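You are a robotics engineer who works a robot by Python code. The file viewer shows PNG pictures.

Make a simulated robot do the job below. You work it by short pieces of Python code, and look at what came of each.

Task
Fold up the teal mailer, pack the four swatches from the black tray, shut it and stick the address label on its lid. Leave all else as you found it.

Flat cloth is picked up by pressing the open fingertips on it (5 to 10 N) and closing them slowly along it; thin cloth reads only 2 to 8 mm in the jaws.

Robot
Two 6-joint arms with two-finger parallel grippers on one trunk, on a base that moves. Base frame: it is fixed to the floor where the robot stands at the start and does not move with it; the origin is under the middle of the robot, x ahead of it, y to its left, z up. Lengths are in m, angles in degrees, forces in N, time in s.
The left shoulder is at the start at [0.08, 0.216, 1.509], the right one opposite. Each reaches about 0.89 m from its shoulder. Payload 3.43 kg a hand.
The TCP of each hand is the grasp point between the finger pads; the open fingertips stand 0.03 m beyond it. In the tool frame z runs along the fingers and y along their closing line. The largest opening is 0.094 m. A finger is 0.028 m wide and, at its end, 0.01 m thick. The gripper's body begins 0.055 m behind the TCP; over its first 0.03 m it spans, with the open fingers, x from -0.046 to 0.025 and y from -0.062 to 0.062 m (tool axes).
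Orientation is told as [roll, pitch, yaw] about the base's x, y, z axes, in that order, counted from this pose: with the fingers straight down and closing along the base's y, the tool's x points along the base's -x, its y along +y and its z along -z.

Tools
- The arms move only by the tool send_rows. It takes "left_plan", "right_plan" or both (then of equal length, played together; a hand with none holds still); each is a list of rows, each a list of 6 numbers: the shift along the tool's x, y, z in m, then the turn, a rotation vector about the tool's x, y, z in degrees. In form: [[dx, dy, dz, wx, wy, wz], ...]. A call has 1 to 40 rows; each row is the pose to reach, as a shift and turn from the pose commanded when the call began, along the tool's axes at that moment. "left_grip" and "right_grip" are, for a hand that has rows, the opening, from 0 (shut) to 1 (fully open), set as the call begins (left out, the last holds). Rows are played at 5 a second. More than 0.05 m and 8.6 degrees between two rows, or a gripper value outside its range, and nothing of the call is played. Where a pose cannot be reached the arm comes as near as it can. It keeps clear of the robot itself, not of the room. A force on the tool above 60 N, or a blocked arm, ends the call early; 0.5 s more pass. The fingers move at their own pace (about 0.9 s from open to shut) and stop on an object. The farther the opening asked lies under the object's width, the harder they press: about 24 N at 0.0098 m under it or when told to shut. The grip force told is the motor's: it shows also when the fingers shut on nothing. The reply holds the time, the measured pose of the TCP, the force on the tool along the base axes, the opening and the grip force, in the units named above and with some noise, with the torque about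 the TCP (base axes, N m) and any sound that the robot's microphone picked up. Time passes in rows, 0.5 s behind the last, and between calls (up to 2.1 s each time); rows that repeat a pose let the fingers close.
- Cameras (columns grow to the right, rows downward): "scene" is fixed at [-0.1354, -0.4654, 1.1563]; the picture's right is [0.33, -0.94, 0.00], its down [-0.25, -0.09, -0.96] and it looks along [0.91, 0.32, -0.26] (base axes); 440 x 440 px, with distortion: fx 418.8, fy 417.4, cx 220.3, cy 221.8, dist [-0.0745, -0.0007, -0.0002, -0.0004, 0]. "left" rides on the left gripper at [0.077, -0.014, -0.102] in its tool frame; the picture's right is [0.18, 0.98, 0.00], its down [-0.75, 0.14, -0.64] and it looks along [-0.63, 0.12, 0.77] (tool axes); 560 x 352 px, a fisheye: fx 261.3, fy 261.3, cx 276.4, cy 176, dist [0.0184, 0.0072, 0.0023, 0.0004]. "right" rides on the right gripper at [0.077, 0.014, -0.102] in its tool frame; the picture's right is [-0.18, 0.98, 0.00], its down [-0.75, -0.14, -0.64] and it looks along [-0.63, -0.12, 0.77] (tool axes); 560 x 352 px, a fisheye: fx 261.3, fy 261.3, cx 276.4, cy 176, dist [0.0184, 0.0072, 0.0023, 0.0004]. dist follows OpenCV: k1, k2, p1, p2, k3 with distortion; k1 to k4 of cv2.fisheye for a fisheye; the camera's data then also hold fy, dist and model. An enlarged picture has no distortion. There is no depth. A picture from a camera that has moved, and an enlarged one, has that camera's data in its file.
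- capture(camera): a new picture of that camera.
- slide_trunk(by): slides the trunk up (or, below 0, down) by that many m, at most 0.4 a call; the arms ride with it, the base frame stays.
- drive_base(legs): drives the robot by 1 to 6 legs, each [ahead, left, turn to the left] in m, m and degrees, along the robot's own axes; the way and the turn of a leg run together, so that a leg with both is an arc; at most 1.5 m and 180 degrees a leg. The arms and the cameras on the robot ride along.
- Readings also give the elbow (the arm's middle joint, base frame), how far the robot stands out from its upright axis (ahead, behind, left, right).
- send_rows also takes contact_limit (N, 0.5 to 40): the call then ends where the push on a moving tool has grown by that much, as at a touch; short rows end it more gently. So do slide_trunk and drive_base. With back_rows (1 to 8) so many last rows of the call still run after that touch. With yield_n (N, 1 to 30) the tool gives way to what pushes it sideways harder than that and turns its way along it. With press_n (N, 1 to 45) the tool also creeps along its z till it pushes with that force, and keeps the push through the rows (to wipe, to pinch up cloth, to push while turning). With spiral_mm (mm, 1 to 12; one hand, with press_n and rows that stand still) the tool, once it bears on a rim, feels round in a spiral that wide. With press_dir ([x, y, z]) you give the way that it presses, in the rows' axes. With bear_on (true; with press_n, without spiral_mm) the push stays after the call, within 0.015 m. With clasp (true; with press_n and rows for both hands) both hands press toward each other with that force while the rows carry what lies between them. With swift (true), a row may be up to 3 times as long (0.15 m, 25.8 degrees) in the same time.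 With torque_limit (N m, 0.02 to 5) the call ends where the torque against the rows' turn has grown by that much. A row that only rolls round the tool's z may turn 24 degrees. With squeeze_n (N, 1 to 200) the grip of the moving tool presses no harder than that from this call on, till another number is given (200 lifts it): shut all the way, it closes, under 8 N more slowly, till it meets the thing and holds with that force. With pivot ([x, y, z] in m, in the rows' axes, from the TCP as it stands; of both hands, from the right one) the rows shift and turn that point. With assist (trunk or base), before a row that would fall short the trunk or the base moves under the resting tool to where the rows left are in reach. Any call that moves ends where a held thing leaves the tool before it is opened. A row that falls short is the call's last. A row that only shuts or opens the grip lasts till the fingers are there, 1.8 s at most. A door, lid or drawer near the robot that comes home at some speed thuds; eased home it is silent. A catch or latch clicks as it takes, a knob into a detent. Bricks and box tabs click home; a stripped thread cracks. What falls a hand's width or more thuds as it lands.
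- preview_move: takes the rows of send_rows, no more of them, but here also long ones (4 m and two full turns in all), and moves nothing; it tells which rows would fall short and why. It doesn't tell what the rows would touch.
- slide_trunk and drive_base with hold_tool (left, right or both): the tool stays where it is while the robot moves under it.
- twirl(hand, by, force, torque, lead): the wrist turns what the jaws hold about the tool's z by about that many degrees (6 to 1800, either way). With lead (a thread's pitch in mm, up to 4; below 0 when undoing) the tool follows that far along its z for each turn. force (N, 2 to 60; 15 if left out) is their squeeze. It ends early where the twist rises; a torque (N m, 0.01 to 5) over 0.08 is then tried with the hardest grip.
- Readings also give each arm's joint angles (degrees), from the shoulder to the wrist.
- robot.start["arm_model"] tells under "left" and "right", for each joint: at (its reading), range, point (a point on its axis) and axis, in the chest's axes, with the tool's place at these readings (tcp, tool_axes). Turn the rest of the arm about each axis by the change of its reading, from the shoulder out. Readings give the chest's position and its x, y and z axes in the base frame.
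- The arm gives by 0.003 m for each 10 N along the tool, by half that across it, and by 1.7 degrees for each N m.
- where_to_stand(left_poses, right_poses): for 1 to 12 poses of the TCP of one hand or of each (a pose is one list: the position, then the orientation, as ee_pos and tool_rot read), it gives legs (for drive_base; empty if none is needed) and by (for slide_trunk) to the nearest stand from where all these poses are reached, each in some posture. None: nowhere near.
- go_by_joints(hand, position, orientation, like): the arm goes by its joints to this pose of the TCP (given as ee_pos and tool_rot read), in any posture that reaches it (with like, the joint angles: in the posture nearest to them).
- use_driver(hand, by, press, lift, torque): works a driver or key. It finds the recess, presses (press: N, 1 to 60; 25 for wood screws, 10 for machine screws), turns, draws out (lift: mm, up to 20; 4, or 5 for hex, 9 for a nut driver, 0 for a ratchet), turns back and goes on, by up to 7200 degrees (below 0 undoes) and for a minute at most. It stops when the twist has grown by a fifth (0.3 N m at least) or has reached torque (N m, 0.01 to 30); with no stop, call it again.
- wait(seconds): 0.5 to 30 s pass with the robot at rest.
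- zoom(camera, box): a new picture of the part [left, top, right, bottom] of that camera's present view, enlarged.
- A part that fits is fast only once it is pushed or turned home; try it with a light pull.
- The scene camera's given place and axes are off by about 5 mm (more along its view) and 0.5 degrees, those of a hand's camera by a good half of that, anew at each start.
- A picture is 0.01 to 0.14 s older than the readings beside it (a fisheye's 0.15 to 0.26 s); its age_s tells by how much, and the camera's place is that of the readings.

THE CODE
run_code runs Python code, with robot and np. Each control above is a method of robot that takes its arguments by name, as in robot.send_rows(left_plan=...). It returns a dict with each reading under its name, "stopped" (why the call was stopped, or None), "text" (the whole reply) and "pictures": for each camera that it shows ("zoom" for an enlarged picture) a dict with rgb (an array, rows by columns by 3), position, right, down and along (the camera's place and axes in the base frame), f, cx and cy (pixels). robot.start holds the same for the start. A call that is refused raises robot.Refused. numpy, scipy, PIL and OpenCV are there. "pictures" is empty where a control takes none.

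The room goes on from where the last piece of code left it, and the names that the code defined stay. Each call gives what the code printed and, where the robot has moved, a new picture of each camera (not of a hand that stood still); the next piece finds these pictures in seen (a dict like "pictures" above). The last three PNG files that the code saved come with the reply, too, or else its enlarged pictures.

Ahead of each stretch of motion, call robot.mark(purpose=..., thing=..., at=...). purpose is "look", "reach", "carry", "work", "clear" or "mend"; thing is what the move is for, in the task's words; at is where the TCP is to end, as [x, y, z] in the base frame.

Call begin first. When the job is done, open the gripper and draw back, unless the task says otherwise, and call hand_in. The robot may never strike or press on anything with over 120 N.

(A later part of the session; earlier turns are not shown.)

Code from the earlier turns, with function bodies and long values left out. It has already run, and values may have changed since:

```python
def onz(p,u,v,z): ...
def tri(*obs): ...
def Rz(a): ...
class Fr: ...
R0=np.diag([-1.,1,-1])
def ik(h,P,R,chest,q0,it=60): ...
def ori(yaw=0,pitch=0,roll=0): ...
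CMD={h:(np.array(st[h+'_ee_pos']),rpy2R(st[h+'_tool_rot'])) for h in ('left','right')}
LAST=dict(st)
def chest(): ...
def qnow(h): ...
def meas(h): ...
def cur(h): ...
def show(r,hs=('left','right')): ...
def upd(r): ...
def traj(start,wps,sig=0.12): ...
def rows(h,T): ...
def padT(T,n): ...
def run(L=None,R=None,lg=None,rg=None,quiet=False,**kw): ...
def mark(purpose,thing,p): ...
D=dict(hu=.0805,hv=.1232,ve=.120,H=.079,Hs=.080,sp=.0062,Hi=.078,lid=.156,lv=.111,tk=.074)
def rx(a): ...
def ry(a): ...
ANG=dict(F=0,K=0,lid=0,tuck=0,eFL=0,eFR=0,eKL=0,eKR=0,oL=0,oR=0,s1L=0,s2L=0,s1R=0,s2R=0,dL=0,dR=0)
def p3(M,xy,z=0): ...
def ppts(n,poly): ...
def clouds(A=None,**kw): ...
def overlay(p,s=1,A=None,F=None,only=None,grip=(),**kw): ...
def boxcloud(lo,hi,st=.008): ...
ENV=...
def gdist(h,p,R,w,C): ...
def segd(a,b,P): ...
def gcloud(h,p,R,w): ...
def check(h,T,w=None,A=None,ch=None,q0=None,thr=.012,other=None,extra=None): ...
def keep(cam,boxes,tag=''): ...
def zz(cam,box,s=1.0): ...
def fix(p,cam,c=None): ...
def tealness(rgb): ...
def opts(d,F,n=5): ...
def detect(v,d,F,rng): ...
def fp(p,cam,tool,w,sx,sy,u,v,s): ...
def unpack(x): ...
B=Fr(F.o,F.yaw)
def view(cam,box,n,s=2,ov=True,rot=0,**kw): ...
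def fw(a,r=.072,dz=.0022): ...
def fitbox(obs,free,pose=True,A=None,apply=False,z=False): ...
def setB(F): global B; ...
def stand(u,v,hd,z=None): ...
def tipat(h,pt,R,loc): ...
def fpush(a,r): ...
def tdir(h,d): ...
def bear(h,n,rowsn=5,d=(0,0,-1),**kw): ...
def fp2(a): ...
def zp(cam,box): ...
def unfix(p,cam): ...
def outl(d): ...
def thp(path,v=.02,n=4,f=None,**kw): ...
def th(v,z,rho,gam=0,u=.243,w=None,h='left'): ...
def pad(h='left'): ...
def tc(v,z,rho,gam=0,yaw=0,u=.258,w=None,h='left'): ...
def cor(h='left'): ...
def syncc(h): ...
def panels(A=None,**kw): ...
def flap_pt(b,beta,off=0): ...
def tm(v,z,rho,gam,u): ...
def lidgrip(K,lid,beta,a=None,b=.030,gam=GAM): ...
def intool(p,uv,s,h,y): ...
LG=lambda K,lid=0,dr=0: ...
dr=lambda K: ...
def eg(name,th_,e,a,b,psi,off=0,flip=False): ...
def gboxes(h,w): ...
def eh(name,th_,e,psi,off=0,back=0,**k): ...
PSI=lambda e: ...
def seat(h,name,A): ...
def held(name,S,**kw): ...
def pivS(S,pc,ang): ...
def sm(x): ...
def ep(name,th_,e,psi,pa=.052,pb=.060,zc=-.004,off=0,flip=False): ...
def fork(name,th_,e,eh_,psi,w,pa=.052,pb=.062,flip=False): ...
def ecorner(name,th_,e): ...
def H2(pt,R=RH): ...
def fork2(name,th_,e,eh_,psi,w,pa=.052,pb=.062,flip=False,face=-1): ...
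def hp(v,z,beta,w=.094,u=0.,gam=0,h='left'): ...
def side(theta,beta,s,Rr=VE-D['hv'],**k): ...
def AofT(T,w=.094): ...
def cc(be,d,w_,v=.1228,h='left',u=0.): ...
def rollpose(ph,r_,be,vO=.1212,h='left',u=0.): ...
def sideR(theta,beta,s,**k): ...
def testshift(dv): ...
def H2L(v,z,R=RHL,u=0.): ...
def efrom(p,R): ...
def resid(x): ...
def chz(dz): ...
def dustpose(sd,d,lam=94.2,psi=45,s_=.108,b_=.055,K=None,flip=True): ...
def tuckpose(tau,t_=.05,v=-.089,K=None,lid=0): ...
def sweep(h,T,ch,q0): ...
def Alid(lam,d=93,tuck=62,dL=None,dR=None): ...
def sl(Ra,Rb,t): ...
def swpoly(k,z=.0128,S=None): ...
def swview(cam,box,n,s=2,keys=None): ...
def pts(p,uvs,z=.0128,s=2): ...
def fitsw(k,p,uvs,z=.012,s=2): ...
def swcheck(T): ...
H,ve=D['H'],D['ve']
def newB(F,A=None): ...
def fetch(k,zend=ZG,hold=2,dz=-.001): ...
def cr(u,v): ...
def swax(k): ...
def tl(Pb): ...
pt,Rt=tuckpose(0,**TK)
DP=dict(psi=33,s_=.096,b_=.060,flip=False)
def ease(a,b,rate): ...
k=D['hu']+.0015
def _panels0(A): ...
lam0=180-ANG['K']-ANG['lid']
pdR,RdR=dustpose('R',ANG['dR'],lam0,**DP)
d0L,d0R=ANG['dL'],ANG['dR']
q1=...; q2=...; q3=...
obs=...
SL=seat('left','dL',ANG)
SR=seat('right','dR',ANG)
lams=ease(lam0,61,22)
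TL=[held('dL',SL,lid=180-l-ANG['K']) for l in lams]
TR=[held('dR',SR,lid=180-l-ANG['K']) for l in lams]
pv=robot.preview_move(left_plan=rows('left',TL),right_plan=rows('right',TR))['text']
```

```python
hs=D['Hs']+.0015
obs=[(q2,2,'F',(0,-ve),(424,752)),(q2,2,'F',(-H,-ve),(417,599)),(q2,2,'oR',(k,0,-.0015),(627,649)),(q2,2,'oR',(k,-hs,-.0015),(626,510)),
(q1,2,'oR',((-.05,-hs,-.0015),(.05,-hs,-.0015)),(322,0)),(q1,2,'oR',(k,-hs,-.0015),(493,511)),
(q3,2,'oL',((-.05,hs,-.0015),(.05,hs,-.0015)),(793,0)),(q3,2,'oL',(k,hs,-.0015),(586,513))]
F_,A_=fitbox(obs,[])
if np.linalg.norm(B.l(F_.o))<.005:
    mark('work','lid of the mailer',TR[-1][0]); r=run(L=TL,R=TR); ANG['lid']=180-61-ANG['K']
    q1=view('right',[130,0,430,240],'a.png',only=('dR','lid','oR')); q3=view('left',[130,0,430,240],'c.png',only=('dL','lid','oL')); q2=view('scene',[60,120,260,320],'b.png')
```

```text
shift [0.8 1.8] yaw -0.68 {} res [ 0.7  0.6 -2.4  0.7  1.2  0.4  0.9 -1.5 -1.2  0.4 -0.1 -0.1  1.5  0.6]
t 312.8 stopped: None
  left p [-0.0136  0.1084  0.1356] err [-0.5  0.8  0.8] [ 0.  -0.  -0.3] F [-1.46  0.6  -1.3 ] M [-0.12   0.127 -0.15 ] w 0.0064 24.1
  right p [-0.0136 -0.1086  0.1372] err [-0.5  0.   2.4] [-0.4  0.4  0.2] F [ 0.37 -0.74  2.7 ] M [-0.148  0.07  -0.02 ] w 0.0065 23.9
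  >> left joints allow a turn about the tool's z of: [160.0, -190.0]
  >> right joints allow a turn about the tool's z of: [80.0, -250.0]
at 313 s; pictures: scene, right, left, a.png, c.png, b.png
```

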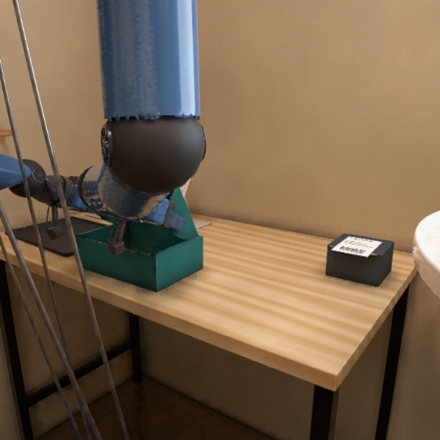

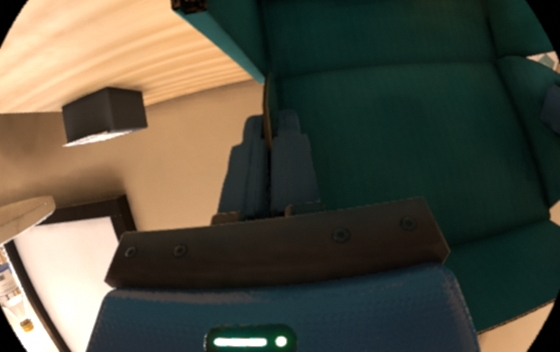

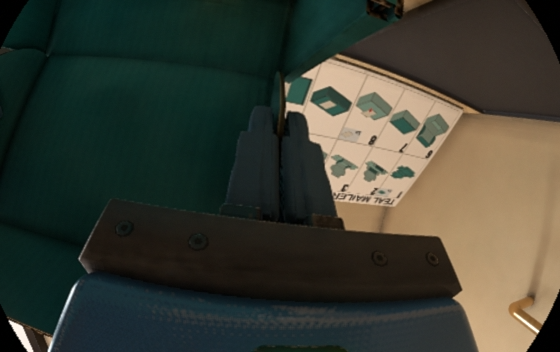

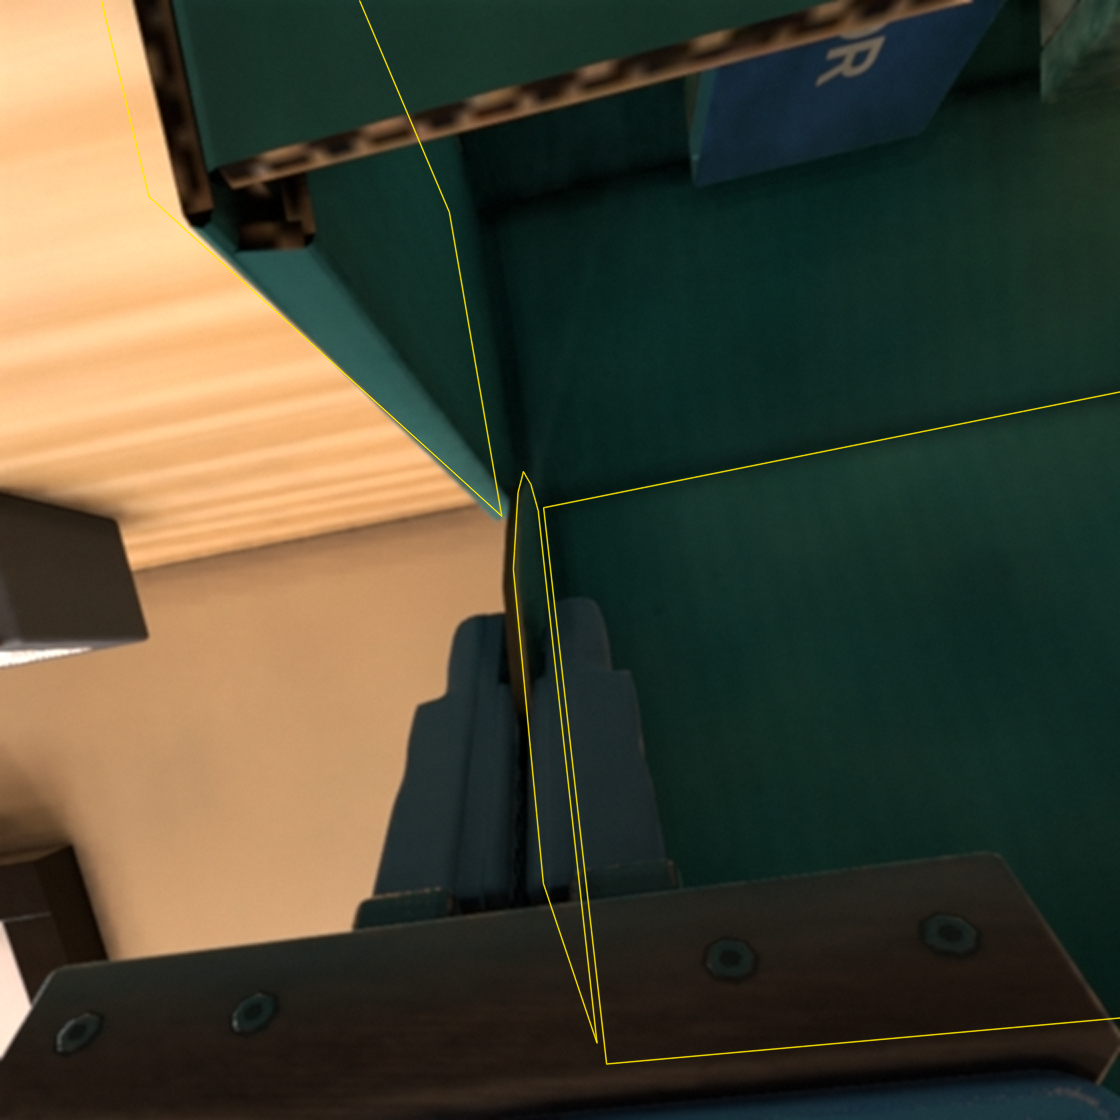

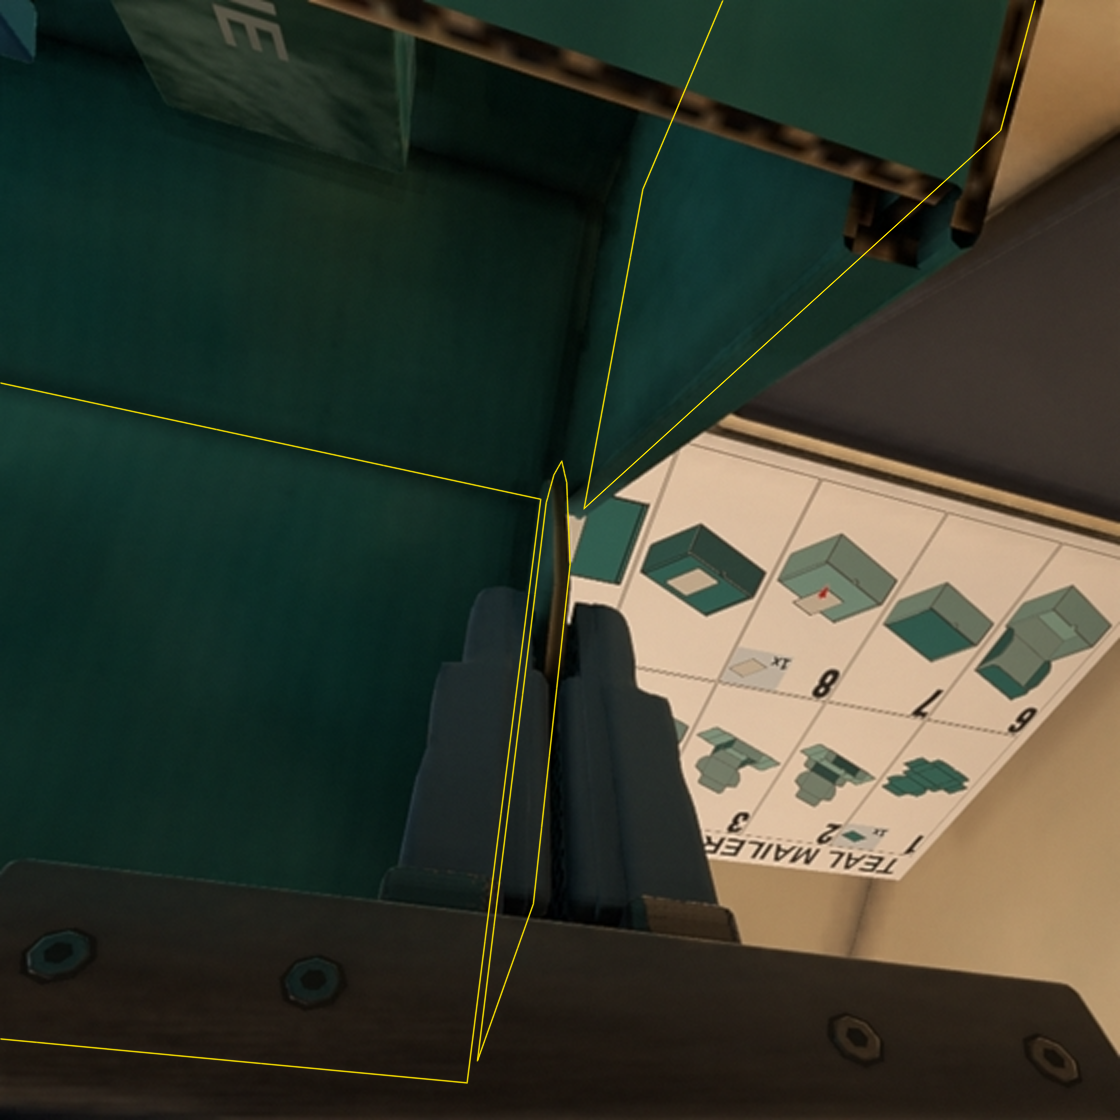

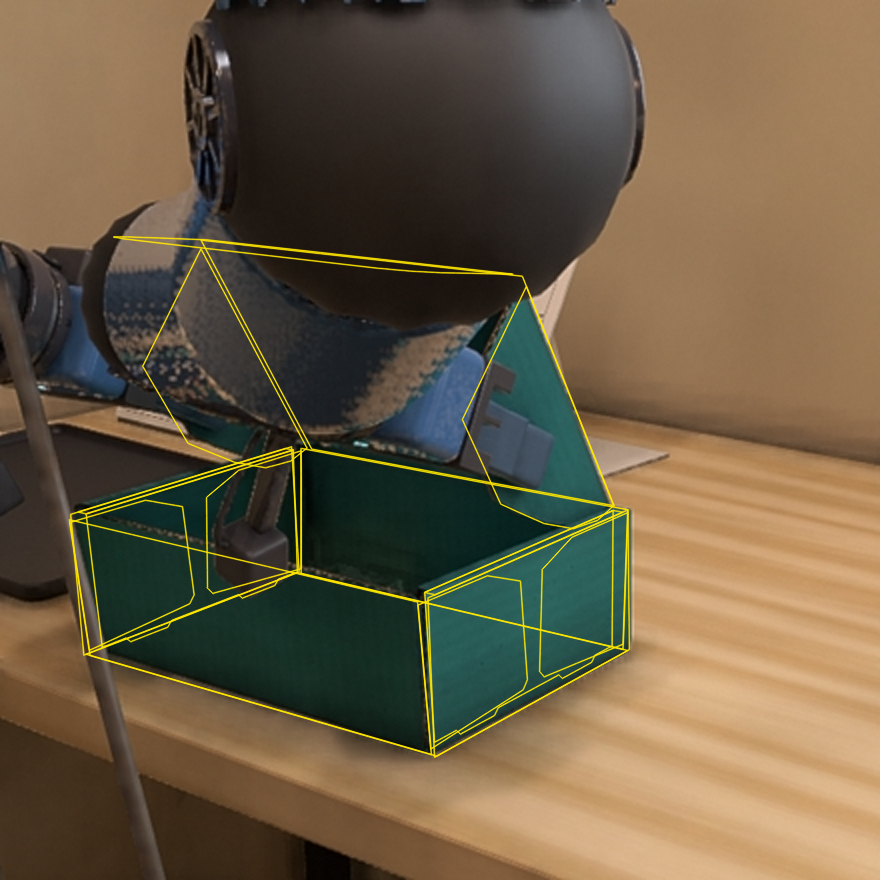

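```python
print(qnow('left'),qnow('right'),LAST.get('trunk travel'), B.l(chest().o))
for h,v,yaws in (('left',.03,(-90,90)),('right',-.03,(90,-90))):
    for yaw in yaws:
        for z in (.246,.225):
            for ph,ro in ((-7,0),(0,0),(0,20),(-7,25),(-7,35)):
                ro_=-ro if h=='left' else ro
                R_=ry(-ph)@rx(ro_)@Rz(yaw)@R0; p=np.array([-.015,v,z-.03])-R_@[0,0,.03]
                q0=np.array([5,0,100,0,-100,0.]) if h=='left' else np.array([-40,10,90,0,-100,0.]); 
                best=min((ik(h,B.w(p),B.R@R_,chest(),np.r_[q0[:5],r6],150) for r6 in (-100,0,100)),key=lambda x:x[1])
                print(h,yaw,z,ph,ro,best[0].round(),round(best[1],3))
```

```text
[  6.6 -33.5 105.5  14.1 -10.4 -14.1] [-61.  -11.6  91.6 -62.7 -58.3  84.8] None [-0.40657364 -0.11411534  0.68842982]
left -90 0.246 -7 0 [  -9.    1.  119.    2. -115.  -78.] 0.075
left -90 0.246 0 0 [ -10.   -3.  124.    0. -115.  -77.] 0.032
left -90 0.246 0 20 [   5.   -6.  123.   22. -115.  -82.] 0.008
left -90 0.246 -7 25 [   9.   -2.  117.   29. -115.  -80.] 0.042
left -90 0.246 -7 35 [  15.   -2.  114.   39. -115.  -82.] 0.032
left -90 0.225 -7 0 [  -9.   -0.  116.    2. -115.  -78.] 0.047
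left -90 0.225 0 0 [ -10.   -5.  121.    0. -115.  -77.] 0.006
left -90 0.225 0 20 [   5.   -7.  120.   22. -113.  -84.] 0.0
left -90 0.225 -7 25 [   9.   -3.  114.   28. -115.  -82.] 0.019
left -90 0.225 -7 35 [  15.   -3.  111.   37. -115.  -85.] 0.012
left 90 0.246 -7 0 [  -9.    1.  119.    2. -115.  102.] 0.075
left 90 0.246 0 0 [ -10.   -3.  124.    0. -115.  103.] 0.032
left 90 0.246 0 20 [   5.   -6.  123.   22. -115.   98.] 0.008
left 90 0.246 -7 25 [   9.   -2.  117.   29. -115.  100.] 0.042
left 90 0.246 -7 35 [  15.   -2.  114.   39. -115.   98.] 0.032
left 90 0.225 -7 0 [  -9.   -0.  116.    2. -115.  102.] 0.047
left 90 0.225 0 0 [ -10.   -5.  121.    0. -115.  103.] 0.006
left 90 0.225 0 20 [   5.   -7.  120.   22. -113.   96.] 0.0
left 90 0.225 -7 25 [   9.   -3.  114.   28. -115.   98.] 0.019
left 90 0.225 -7 35 [  15.   -3.  111.   37. -115.   95.] 0.012
right 90 0.246 -7 0 [ -44.   20.   93.    5. -115.  -47.] 0.02
right 90 0.246 0 0 [ -46.   17.   98.    0. -115.  -47.] 0.0
right 90 0.246 0 20 [ -38.    8.  107.   17. -103.  -50.] 0.0
right 90 0.246 -7 25 [ -33.   10.  103.   26. -104.  -50.] 0.0
right 90 0.246 -7 35 [-29.   6. 104.  34. -97. -53.] 0.0
right 90 0.225 -7 0 [ -44.   19.   90.    5. -115.  -47.] 0.0
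right 90 0.225 0 0 [ -46.   16.   96.    0. -111.  -47.] 0.0
right 90 0.225 0 20 [-38.   7. 104.  17. -99. -51.] 0.0
right 90 0.225 -7 25 [ -33.    9.  100.   25. -101.  -51.] 0.0
right 90 0.225 -7 35 [-29.   5. 101.  34. -94. -55.] 0.0
right -90 0.246 -7 0 [ -44.   20.   93.    5. -115.  133.] 0.02
right -90 0.246 0 0 [ -46.   17.   98.    0. -115.  133.] 0.0
right -90 0.246 0 20 [ -38.    8.  107.   17. -103.  130.] 0.0
right -90 0.246 -7 25 [ -33.   10.  103.   26. -104.  130.] 0.0
right -90 0.246 -7 35 [-29.   6. 104.  34. -97. 127.] 0.0
right -90 0.225 -7 0 [ -44.   19.   90.    5. -115.  133.] 0.0
right -90 0.225 0 0 [ -46.   16.   95.    0. -111.  133.] 0.0
right -90 0.225 0 20 [-38.   7. 104.  17. -99. 129.] 0.0
right -90 0.225 -7 25 [ -33.    9.  100.   25. -101.  129.] 0.0
right -90 0.225 -7 35 [-29.   5. 101.  34. -94. 125.] 0.0
at 313 s; pictures: none, as the robot has not moved
```

```python
obs=[(q2,2,'F',(0,-ve),(436,754)),(q2,2,'F',(-H,-ve),(422,596)),(q2,2,'oR',(k,0,-.0015),(632,648)),(q2,2,'oR',(k,-hs,-.0015),(632,508)),(q2,2,'F',(-H,ve),(76,510)),
(q1,2,'oR',(-k,-D['Hs'],0),(200,218)),(q1,2,'oR',(k,-hs,-.0015),(495,518)),(q1,2,'F',((-H,-.1),(-H,0)),(600,88)),
(q3,2,'oL',(-k,D['Hs'],0),(963,238)),(q3,2,'oL',(k,hs,-.0015),(586,516)),(q3,2,'F',((-H,.1),(-H,0)),(600,88))]
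F_,A_=fitbox(obs,['roll','pitch','F'],A=dict(ANG,rv=-.12))
def lidpts(lam,tau,K=None):
    A=Alid(lam,90,tau); PN=panels(A); return PN['lid'][0],PN['tuck'][0]
def clamp(lam,tau,phi,w,lean=0,v=.03,gap=0,h='left'):
    "both pad tip edges on the outer faces of tuck flap and lid"
    Ml,Mt=lidpts(lam,tau); R_=ry(-phi)@rx(-lean)@Rz(-90)@R0
    xs=max((-.0135,.0135),key=lambda x:-(R_@[x,0,0])[2]); ys=1 if (R_@[0,1,0])[0]>0 else -1
    oF=R_@[xs,ys*w/2,.03]; oN=R_@[xs,-ys*w/2,.03]
    nl,nt=-Ml[:3,2],-Mt[:3,2]
    x=np.linalg.solve(np.array([nl[[0,2]],nt[[0,2]]]),[nl@(Ml[:3,3]-oF)+.0015+gap,nt@(Mt[:3,3]-oN)+.0015+gap])
    p=np.array([x[0],v-oF[1],x[1]]); a=D['lid']-Ml[:3,0]@(p+oF-Ml[:3,3]); t_=Mt[:3,0]@(p+oN-Mt[:3,3])
    tip=Mt[:3,3]+Mt[:3,0]*D['tk']+nt*.0015
    return p,R_,a,t_,tip,p+oN
for s in [(51,53,0,20),(50,62,0,16),(48,75,0,10),(45,90,0,4),(42,102,2,0),(38,108,5,0),(33,109,9,0),(28,109,13,0),(24,106,16,0),(20,103,18,0)]:
    p,R_,a,t_,tip,N=clamp(*s[:3],.066,s[3]); print(s,p.round(4),'a %.3f t %.3f'%(a,t_),'tip',tip[[0,2]].round(4),'N',N[[0,2]].round(3))
```

```text
shift [3.1 1.3] yaw -0.35 {'roll': np.float64(0.4), 'pitch': np.float64(-0.6), 'F': np.float64(87.7)} res [-2.2 -2.   0.3 -0.2  0.2  0.8  0.5 -0.4  0.6  0.3 -0.8  0.7  1.2  0.5  0.2 -0.7 -0.9 -0.3  1.2 -1. ]
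(51, 53, 0, 20) [-0.0426  0.0276  0.2307] a 0.001 t 0.063 tip [-0.0861  0.1976] N [-0.076  0.198]
(50, 62, 0, 16) [-0.0367  0.0253  0.2194] a 0.014 t 0.055 tip [-0.0871  0.1831] N [-0.07   0.187]
(48, 75, 0, 10) [-0.0304  0.0219  0.2045] a 0.029 t 0.048 tip [-0.0855  0.1613] N [-0.063  0.173]
(45, 90, 0, 4) [-0.0246  0.0186  0.1885] a 0.044 t 0.044 tip [-0.0786  0.1367] N [-0.058  0.158]
(42, 102, 2, 0) [-0.0224  0.0165  0.1759] a 0.054 t 0.043 tip [-0.0694  0.1187] N [-0.054  0.145]
(38, 108, 5, 0) [-0.0243  0.0165  0.1656] a 0.059 t 0.043 tip [-0.0649  0.1046] N [-0.055  0.133]
(33, 109, 9, 0) [-0.03    0.0165  0.1559] a 0.060 t 0.043 tip [-0.0654  0.0912] N [-0.058  0.121]
(28, 109, 13, 0) [-0.0356  0.0165  0.1462] a 0.061 t 0.042 tip [-0.0659  0.0782] N [-0.061  0.11 ]
(24, 106, 16, 0) [-0.0413  0.0165  0.1391] a 0.059 t 0.040 tip [-0.0694  0.0684] N [-0.065  0.101]
(20, 103, 18, 0) [-0.0457  0.0165  0.1321] a 0.058 t 0.038 tip [-0.0721  0.0583] N [-0.068  0.093]
at 313 s; pictures: none, as the robot has not moved
```

```python
newB(F_); ANG['F']=87
SR=seat('right','dR',ANG); WC=.065
pc,Rc=clamp(51,53,0,WC,22,gap=.002)[:2]; pc=pc+[.002,0,0]
p0,R0_=cur('left'); ax=R0_[:,2]
TL=[(p0,R0_)]*2+traj((p0,R0_),[(p0-.068*ax+[0,.008,0],R0_,.13),((-.085,.175,.195),sl(R0_,Rc,.25),.16,39),((-.065,.175,.238),sl(R0_,Rc,.62),.16,39),((-.045,.11,.246),sl(R0_,Rc,.9),.16,39),(pc+[0,.022,.008],Rc,.12,39),(pc,Rc,.05)])
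ls=[61]*9+ease(61,51,12); ls=ls+[51]*(len(TL)-len(ls)); print(len(TL),np.round(ls))
TR=[held('dR',SR,lid=180-l-ANG['K']) for l in ls]
Af=lambda i:Alid(ls[i],dL=89 if i>1 else 92,dR=92,tuck=52)
check('left',TL,w=WC,A=Af,thr=.025,other=('right',*TR[-1],.007)); check('right',TR,w=.0065,A=Af,thr=.025)
pv=robot.preview_move(left_plan=rows('left',TL),right_plan=rows('right',TR))['text']; print(pv)
```

```text
23 [61. 61. 61. 61. 61. 61. 61. 61. 61. 60. 58. 56. 54. 52. 51. 51. 51. 51. 51. 51. 51. 51. 51.]
left 23 rows; ik err 0.0081 qmin [   5.  -43.  105.   10. -115.  -91.] qmax [ 60.  -9. 127.  59. -10.  -9.] maxstep 29.0
   near: tuck/tip-1 3@22, lid/tip+1 5@22, tuck/tip+1 6@22, tuck/boss 11@0, dL/tip+1 22@16
right 23 rows; ik err 0.0001 qmin [-65. -11.  80. -81. -59.  86.] qmax [-61. -10.  91. -63. -58. 105.] maxstep 4.0
   near: dR/fin+1 1@10, dR/tip+1 1@12, dR/tip-1 5@0, dR/fin-1 5@0, tuck/boss 11@9, oR/tip-1 15@14, sR/tip-1 15@14, iR/tip-1 15@14, sR/tip+1 17@14, iR/tip+1 17@14, oR/tip+1 20@14, oR/fin-1 22@14, sR/fin-1 22@14, iR/fin-1 22@14, iR/fin+1 24@14, sR/fin+1 24@14
left hand would fall short: row 5, 6, 7, 8, 9, 10, 11, 12, 13, 14, 15, 16, 17, 18, 19, 20, 21, 22, 23 (row 5: the arm would meet the robot's body; short by 0.005 m and 0.0 degrees; another posture of the arm reaches the last pose; with assist the robot looks for a place from which the rows are in reach)
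right hand would fall short: row 12, 13, 14, 15, 16, 17, 18, 19, 20, 21, 22, 23 (row 12: the arm would meet the robot's body; short by 0.005 m and 2.0 degrees; no clear posture reaches the last pose from here; it does with the base 0.0 m ahead and 0.1 to the left; it does with the tool turned by [4.0, 15.0, 0.0] degrees about the base axes; with assist the robot looks for a place from which the rows are in reach)
at 313 s; pictures: scene
```

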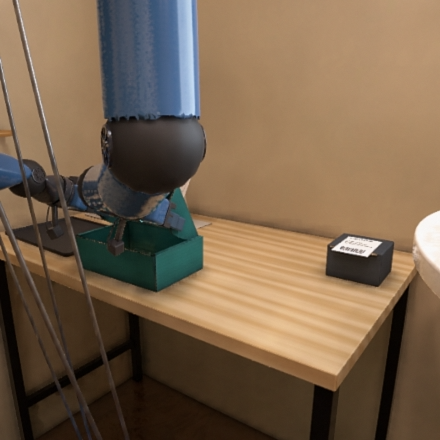

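```python
fw=B.R.T@np.array([np.cos(np.radians(chest().yaw)),np.sin(np.radians(chest().yaw)),0])
def shifted(T,d): return [(p+d*fw,R) for p,R in T]
cl=[clamp(*s[:3],WC,s[3])[:2] for s in [(48,75,0,10),(42,102,2,0),(33,109,9,0),(24,106,16,0)]]
for d in (.08,.14):
    print(d,robot.preview_move(left_plan=rows('left',shifted([cur('left')]+TL+cl,d)),right_plan=rows('right',shifted(padT([cur('right')]+TR+[(TR[-1][0]+[-.06,-.01,.02],TR[-1][1])],len(TL)+5),d)))['text'])
    ch=Fr(chest().o-d*(B.R@fw),chest().yaw)
    q0,_=ik('left',*CMD['left'],ch,qnow('left')); print(q0.round()); check('left',TL,w=WC,A=Af,thr=.0,ch=ch,q0=q0)
    q0,_=ik('right',*CMD['right'],ch,qnow('right')); print(q0.round())
print(B.l(np.array([[.7226,-.4024,.8735],[.7038,-.4757,.8735],[.8325,-.4328,.8735]])))
c2=view('right',[50,70,160,170],'b.png',ov=False); c3=view('scene',[315,220,405,300],'c.png',ov=False)
```

```text
0.08 left hand would fall short: row 8, 9, 10, 11, 12, 13, 14, 15, 16, 17, 18, 19, 20, 21, 22, 23, 24, 25, 26 (row 8: the arm would meet the robot's body; short by 0.018 m and 6.0 degrees; another posture of the arm reaches the last pose; with assist the robot looks for a place from which the rows are in reach)
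[  4. -22.  99.  -2. -15.   3.]
left 23 rows; ik err 0.0001 qmin [   4.  -32.   99.   -2. -115.  -86.] qmax [ 41.   3. 119.  47. -15.   3.] maxstep 26.0
   near: 
[-48.  -4.  84. -61. -47.  78.]
0.14 every row is in reach
[  3. -13.  92.  -4. -17.   6.]
left 23 rows; ik err 0.0001 qmin [   3.  -23.   92.   -4. -112.  -85.] qmax [ 32.  12. 112.  41. -17.   6.] maxstep 22.0
   near: 
[-41.   3.  76. -59. -40.  74.]
[[ 0.15343577 -0.39525037  0.07352982]
 [ 0.15131693 -0.47089322  0.07352982]
 [ 0.26733797 -0.40058519  0.07352982]]
at 313 s; pictures: scene, b.png, c.png
```

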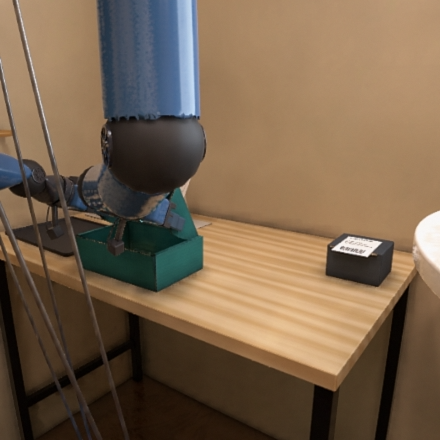

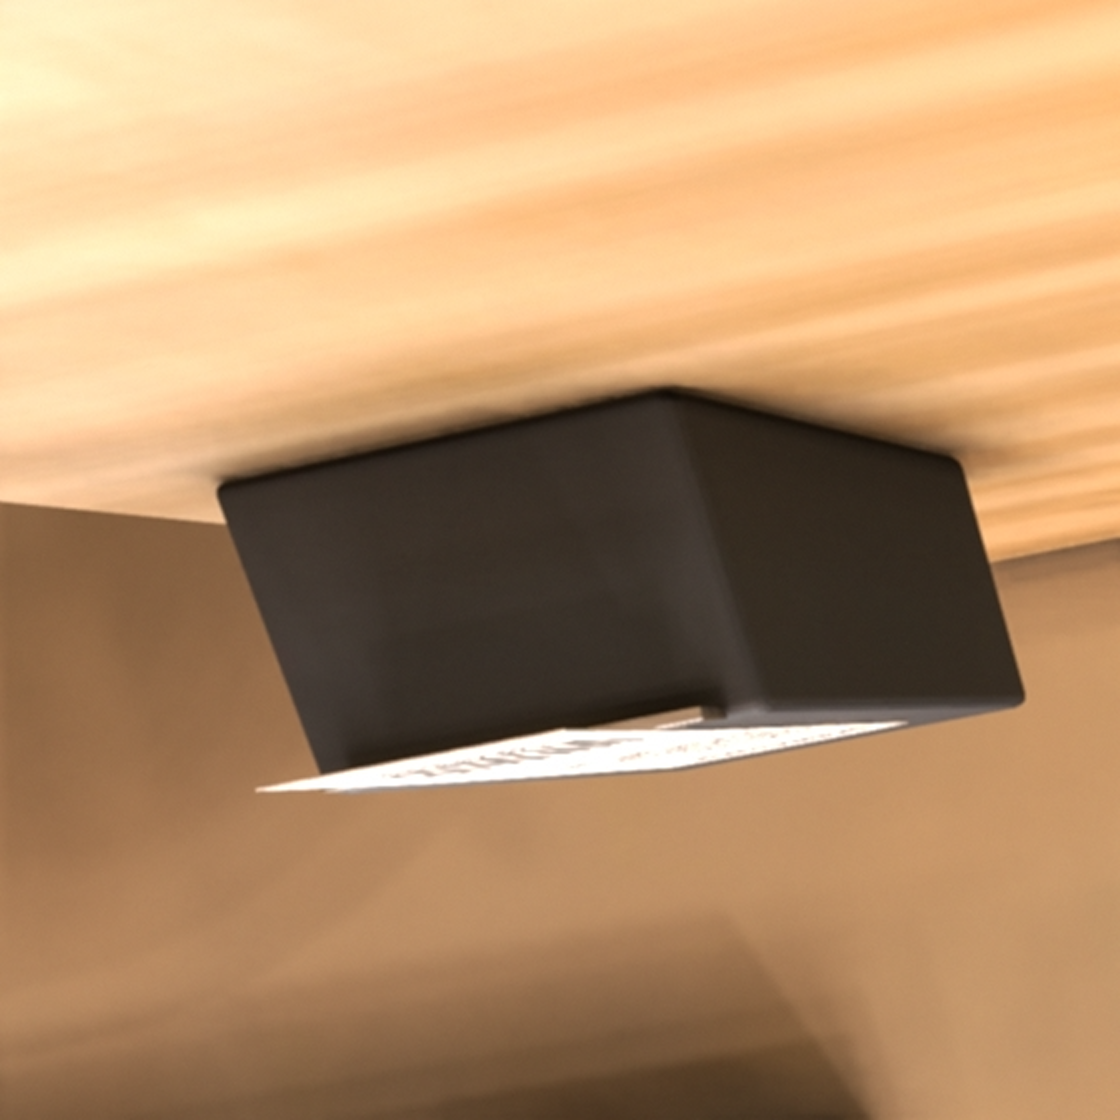

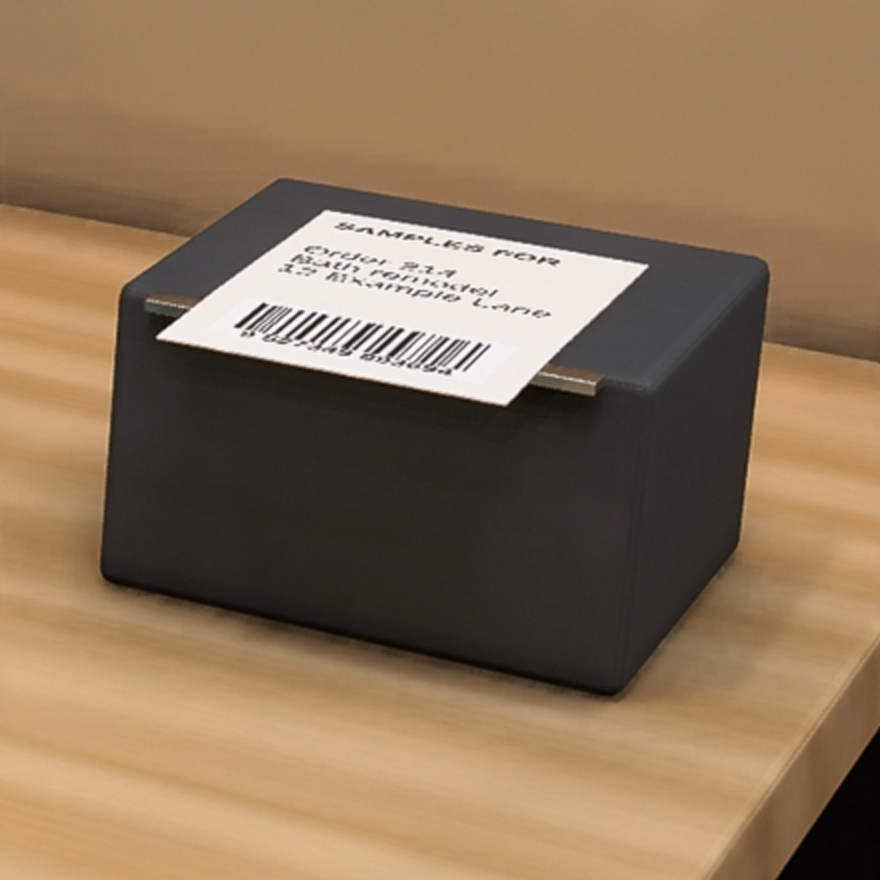

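```python
def Rlab(th,yawh=0,cam=90): return Rz(yawh)@ry(-(90-th))@Rz(cam)@R0
print(ENV['white'].min(0),ENV['white'].max(0),ENV['disp'].min(0),ENV['disp'].max(0), LAST.get('stands out'))
print([l for l in r['text'].split('\n') if 'stands' in l or 'trunk' in l])
for d in (.15,.20):
  for dz in (-.12,):
    for cam in (90,-90):
        off=d*fw+[0,0,-dz]; pr_,Rr_=cur('right')
        T=[(pr_+off,Rr_),(np.array([-.08,-.25,.16])+off,Rlab(10,0,cam)),(np.array([.10,-.433,.0735])+off,Rlab(0,0,cam)),(np.array([.15,-.433,.0735])+off,Rlab(0,0,cam)),(np.array([.12,-.40,.13])+off,Rlab(0,0,cam)),(np.array([-.05,-.02,.14])+off,Rlab(12,0,cam)),(np.array([-.057,-.02,.105])+off,Rlab(12,0,cam)),(np.array([-.10,-.02,.115])+off,Rlab(12,0,cam))]
        pl_,Rl_=cur('left'); TLx=[(np.array([0,.2,.2])+off,ori(-60,10,0))]*len(T)
        print(d,dz,cam,robot.preview_move(left_plan=rows('left',TLx),right_plan=rows('right',T))['text'])
        ch=Fr(chest().o-B.R@off,chest().yaw); q=qnow('right')
        for p,R in T[1:]:
            q,e=ik('right',B.w(p-off),B.R@R,ch,q,150); print('     ',q.round(),round(e,3))
```

```text
[-0.42670952 -1.3270693   0.16002982] [ 0.32328009 -0.57708865  0.21002982] [ 0.14931621 -0.50149955  0.00022869] [ 0.29709478 -0.37326546  0.07622869] [0.424, 0.411, 0.329, 0.334]
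['trunk travel left (down, up): [-0.82, 0.02]', 'stands out: [0.424, 0.411, 0.329, 0.334]']
0.15 -0.12 90 left hand would fall short: row 1, 2, 3, 4, 5, 6, 7, 8 (row 1: joint 5 at its end (1 is at the shoulder); short by 0.006 m and 2.0 degrees; no clear posture reaches the last pose from here; it does with the base -0.071 m ahead and 0.071 to the left; it does with the tool turned by [13.0, -7.0, 3.0] degrees about the base axes; with assist the robot looks for a place from which the rows are in reach)
right hand would fall short: row 3, 6, 7, 8 (row 3: the arm can't take that pose from this posture; short by 0.153 m and 7.0 degrees; no clear posture reaches the last pose from here; it does with the base 0.0 m ahead and 0.1 to the left; it does with the tool turned by [5.0, 10.0, 10.0] degrees about the base axes; with assist the robot looks for a place from which the rows are in reach)
      [-24. -21. 114. -59. -25. -30.] 0.0
      [ 12.  12.  56. -37.  26. -56.] 0.0
      [ 11.  24.  39. -27.  30. -66.] 0.0
      [  7.  11.  70. -46.  14. -45.] 0.0
      [-55.   6.  86. -74. -54. -11.] 0.0
      [-56.   6.  79. -79. -53.  -3.] 0.0
      [-61.   2.  86. -77. -59.  -5.] 0.0
0.15 -0.12 -90 left hand would fall short: row 1, 2, 3, 4, 5, 6, 7, 8 (row 1: joint 5 at its end (1 is at the shoulder); short by 0.006 m and 2.0 degrees; no clear posture reaches the last pose from here; it does with the base -0.071 m ahead and 0.071 to the left; it does with the tool turned by [13.0, -7.0, 3.0] degrees about the base axes; with assist the robot looks for a place from which the rows are in reach)
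right hand would fall short: row 3, 8 (row 3: the arm can't take that pose from this posture; short by 0.153 m and 7.0 degrees; no clear posture reaches the last pose from here; it does with the base 0.0 m ahead and 0.1 to the left; it does with the tool turned by [5.0, 10.0, 10.0] degrees about the base axes; with assist the robot looks for a place from which the rows are in reach)
      [-24. -21. 114. -59. -25. 150.] 0.0
      [ 12.  12.  56. -37.  26. 124.] 0.0
      [ 11.  24.  39. -27.  30. 114.] 0.0
      [  7.  11.  70. -46.  14. 135.] 0.0
      [-55.   6.  86. -74. -54. 169.] 0.0
      [-56.   6.  79. -79. -53. 172.] 0.027
      [-61.   2.  86. -77. -59. 172.] 0.018
0.2 -0.12 90 right hand would fall short: row 3, 4, 5, 6, 7, 8 (row 3: the arm can't take that pose from this posture; short by 0.153 m and 7.0 degrees; another posture of the arm reaches the last pose; with assist the robot looks for a place from which the rows are in reach)
      [-19. -14. 108. -49. -22. -40.] 0.0
      [ 11.  24.  38. -28.  30. -66.] 0.0
      [ 10.  44.   2. -16.  45. -79.] 0.019
      [-14. 124.   2. 111.  73. 172.] 0.865
      [-57. 124.   2. 105. 110. 172.] 0.812
      [-58. 124.   2.  70. 110. 172.] 0.967
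      [-62. 124.   2.  64.  73. 172.] 0.99
0.2 -0.12 -90 right hand would fall short: row 3, 4, 5, 6 (row 3: the arm can't take that pose from this posture; short by 0.154 m and 7.0 degrees; another posture of the arm reaches the last pose; with assist the robot looks for a place from which the rows are in reach)
      [-19. -14. 108. -49. -22. 140.] 0.0
      [ 11.  24.  39. -28.  30. 114.] 0.0
      [ 10.  44.   2. -16.  45. 101.] 0.019
      [  22.  124.    2.  -59.   69. -172.] 1.008
      [  -6.  124.    2. -112.   99. -172.] 0.925
      [ -13.  124.    2.  -49.   76. -172.] 1.153
      [ -11.  124.    2. -110.  102. -172.] 0.968
at 313 s; pictures: scene
```

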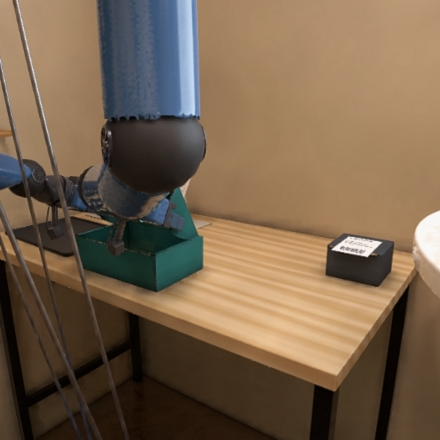

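```python
for d in (.17,.21):
  for dz in (-.22,-.30):
    for yh in (0,):
        cam=90; off=d*fw+[0,0,-dz]; pr_,Rr_=cur('right')
        T=[(np.array([-.08,-.25,.16])+off,Rlab(10,yh,cam)),(np.array([.10,-.433,.0735])+off,Rlab(0,yh,cam)),(np.array([.15,-.433,.0735])+off,Rlab(0,yh,cam)),(np.array([.12,-.40,.13])+off,Rlab(5,yh,cam)),(np.array([-.05,-.02,.14])+off,Rlab(12,yh,cam)),(np.array([-.057,-.02,.105])+off,Rlab(12,yh,cam)),(np.array([-.10,-.02,.115])+off,Rlab(12,yh,cam))]
        print(d,dz,yh,robot.preview_move(right_plan=rows('right',T))['text'])
        ch=Fr(chest().o-B.R@off,chest().yaw); q=qnow('right'); out=[]
        for p,R in T:
            q,e=ik('right',B.w(p-off),B.R@R,ch,q,150); out.append(q.round().astype(int).tolist())
        print('    ',out)
```

```text
0.17 -0.22 0 right hand would fall short: row 2, 3, 7 (row 2: joint 6 at its end (1 is at the shoulder); short by 0.011 m and 1.0 degrees; no clear posture reaches the last pose from here; it does with the base 0.0 m ahead and 0.1 to the left; it does with the tool turned by [3.0, 15.0, 0.0] degrees about the base axes; with assist the robot looks for a place from which the rows are in reach)
     [[-22, -17, 129, -32, -37, -60], [12, 10, 79, 95, -14, -172], [10, 19, 67, 109, -14, -172], [7, 12, 89, 31, -19, -120], [-53, 8, 100, -62, -58, -31], [-53, 7, 96, -66, -56, -24], [-59, 3, 102, -67, -62, -25]]
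0.17 -0.3 0 right hand would fall short: row 7 (row 7: the arm would meet the robot's body; short by 0.015 m and 0.0 degrees; no clear posture reaches the last pose from here; it does with the base 0.0 m ahead and 0.1 to the left; it does with the tool turned by [3.0, 15.0, 0.0] degrees about the base axes; with assist the robot looks for a place from which the rows are in reach)
     [[-22, -11, 139, -24, -52, -71], [12, 10, 93, 49, -19, -137], [10, 18, 82, 53, -16, -142], [7, 15, 100, 18, -31, -107], [-53, 13, 110, -56, -65, -45], [-53, 10, 107, -59, -63, -39], [-59, 7, 113, -61, -68, -39]]
0.21 -0.22 0 right hand would fall short: row 2, 3 (row 2: joint 6 at its end (1 is at the shoulder); short by 0.022 m and 1.0 degrees; another posture of the arm reaches the last pose; with assist the robot looks for a place from which the rows are in reach)
     [[-19, -10, 123, -27, -37, -65], [11, 17, 69, 105, -14, -172], [10, 27, 54, 125, -15, -172], [6, 19, 80, 33, -16, -123], [-48, 12, 95, -60, -54, -32], [-49, 11, 91, -64, -52, -25], [-54, 7, 98, -65, -57, -26]]
0.21 -0.3 0 every row is in reach
     [[-19, -5, 134, -21, -51, -74], [11, 16, 84, 52, -17, -141], [10, 25, 72, 63, -14, -152], [6, 21, 92, 19, -29, -107], [-48, 16, 105, -53, -62, -46], [-49, 13, 102, -56, -59, -40], [-54, 10, 109, -58, -64, -41]]
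at 313 s; pictures: scene
```

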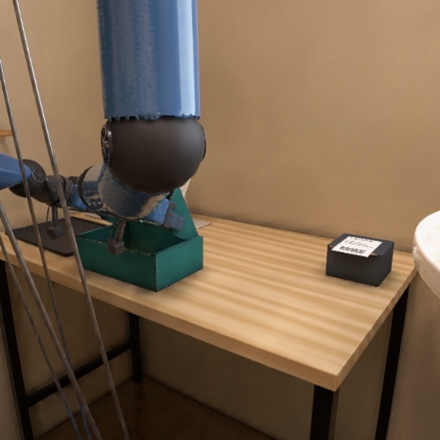

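```python
pc_=fix(robot.capture(camera='right')['pictures']['right'],'right'); P,Rm=meas('right')
def fake(p,R):
    q=dict(pc_); Rw=B.R@R; q['position']=B.w(p)+Rw@(Rm.T@(pc_['position']-P))
    for n in ('right','down','along'): q[n]=Rw@(Rm.T@pc_[n])
    return q
o_=np.array([-.0075,-.001,0]); RdR0=dustpose('R',0,**DP)[1]
Pb,res=tri((fake(np.array([.0667,-.2385,.1805])+o_,Rz(-2.56)@Rt),148,212),(fake(np.array([.0997,-.09,.2868])+o_,Rt),93,263),(fake(np.array([.0892,-.2299,.1857])+o_,RdR0),466,33),(fake(np.array([.0868,-.1677,.174])+o_,RdR0),488,38))
print(B.l(Pb),res,Pb, B.l(np.zeros(3)))
```

```text
[-0.24783725 -0.04449864  0.01977397] [0.0382, 0.0972, 0.0574, 0.0163] [0.40886191 0.02843086 0.81974414] [-0.64027979 -0.16267322 -0.79997018]
at 313 s; pictures: none, as the robot has not moved
```

```python
V=[(fake(np.array([.0667,-.2385,.1805])+o_,Rz(-2.56)@Rt),148,212),(fake(np.array([.0997,-.09,.2868])+o_,Rt),93,263),(fake(np.array([.0892,-.2299,.1857])+o_,RdR0),466,33),(fake(np.array([.0868,-.1677,.174])+o_,RdR0),488,38)]
print(Rt.round(2),RdR0.round(2))
for p,u,v in V: print([B.l(onz(p,u,v,z))[:2].round(2).tolist() for z in (0.,.2,.3,.45)])
```

```text
[[ 0.07  1.    0.  ]
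 [ 0.    0.    1.  ]
 [ 1.   -0.07  0.  ]] [[-0.04 -1.   -0.06]
 [-0.84  0.    0.54]
 [-0.54  0.07 -0.84]]
[[-1.11, 0.89], [-0.89, 0.66], [-0.78, 0.54], [-0.61, 0.37]]
[[-1.65, 0.63], [-1.35, 0.49], [-1.2, 0.42], [-0.97, 0.31]]
[[-1.2, 0.75], [-0.95, 0.53], [-0.83, 0.43], [-0.65, 0.27]]
[[-1.43, 0.85], [-1.14, 0.63], [-0.99, 0.51], [-0.77, 0.35]]
at 313 s; pictures: none, as the robot has not moved
```

```python
mark('work','lid of the mailer',cur('right')[0])
r=upd(robot.drive_base(legs=[[-.20,0,0]],hold_tool='both')); show(r); print(B.l(chest().o),chest().yaw-B.yaw,qnow('left'),qnow('right'))
q1=view('right',[130,0,430,240],'a.png',only=('dR','lid','oR','F')); q3=view('left',[130,0,430,240],'c.png',only=('dL','lid','oL','F')); q2=view('scene',[60,120,260,320],'b.png')
```

```text
t 317.1 stopped: None
  left p [-0.0142  0.1066  0.136 ] err [2.6 0.4 1.2] [-0.2  0.1 -0.5] F [-0.48  0.3  -1.  ] M [-0.086  0.063 -0.08 ] w 0.0064 23.6
  right p [-0.0137 -0.1094  0.1365] err [1.8 0.6 1.7] [-0.5  0.3  0.3] F [-0.78  0.74  3.4 ] M [-0.126  0.105 -0.02 ] w 0.0065 23.3
[-0.60520142 -0.10847029  0.68822982] -2.550846798730676 [  2.6  -3.4  83.4  -3.  -18.1   4.6] [-35.5  10.9  66.4 -58.3 -35.1  71.1]
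at 317 s; pictures: scene, left, a.png, c.png, b.png
```

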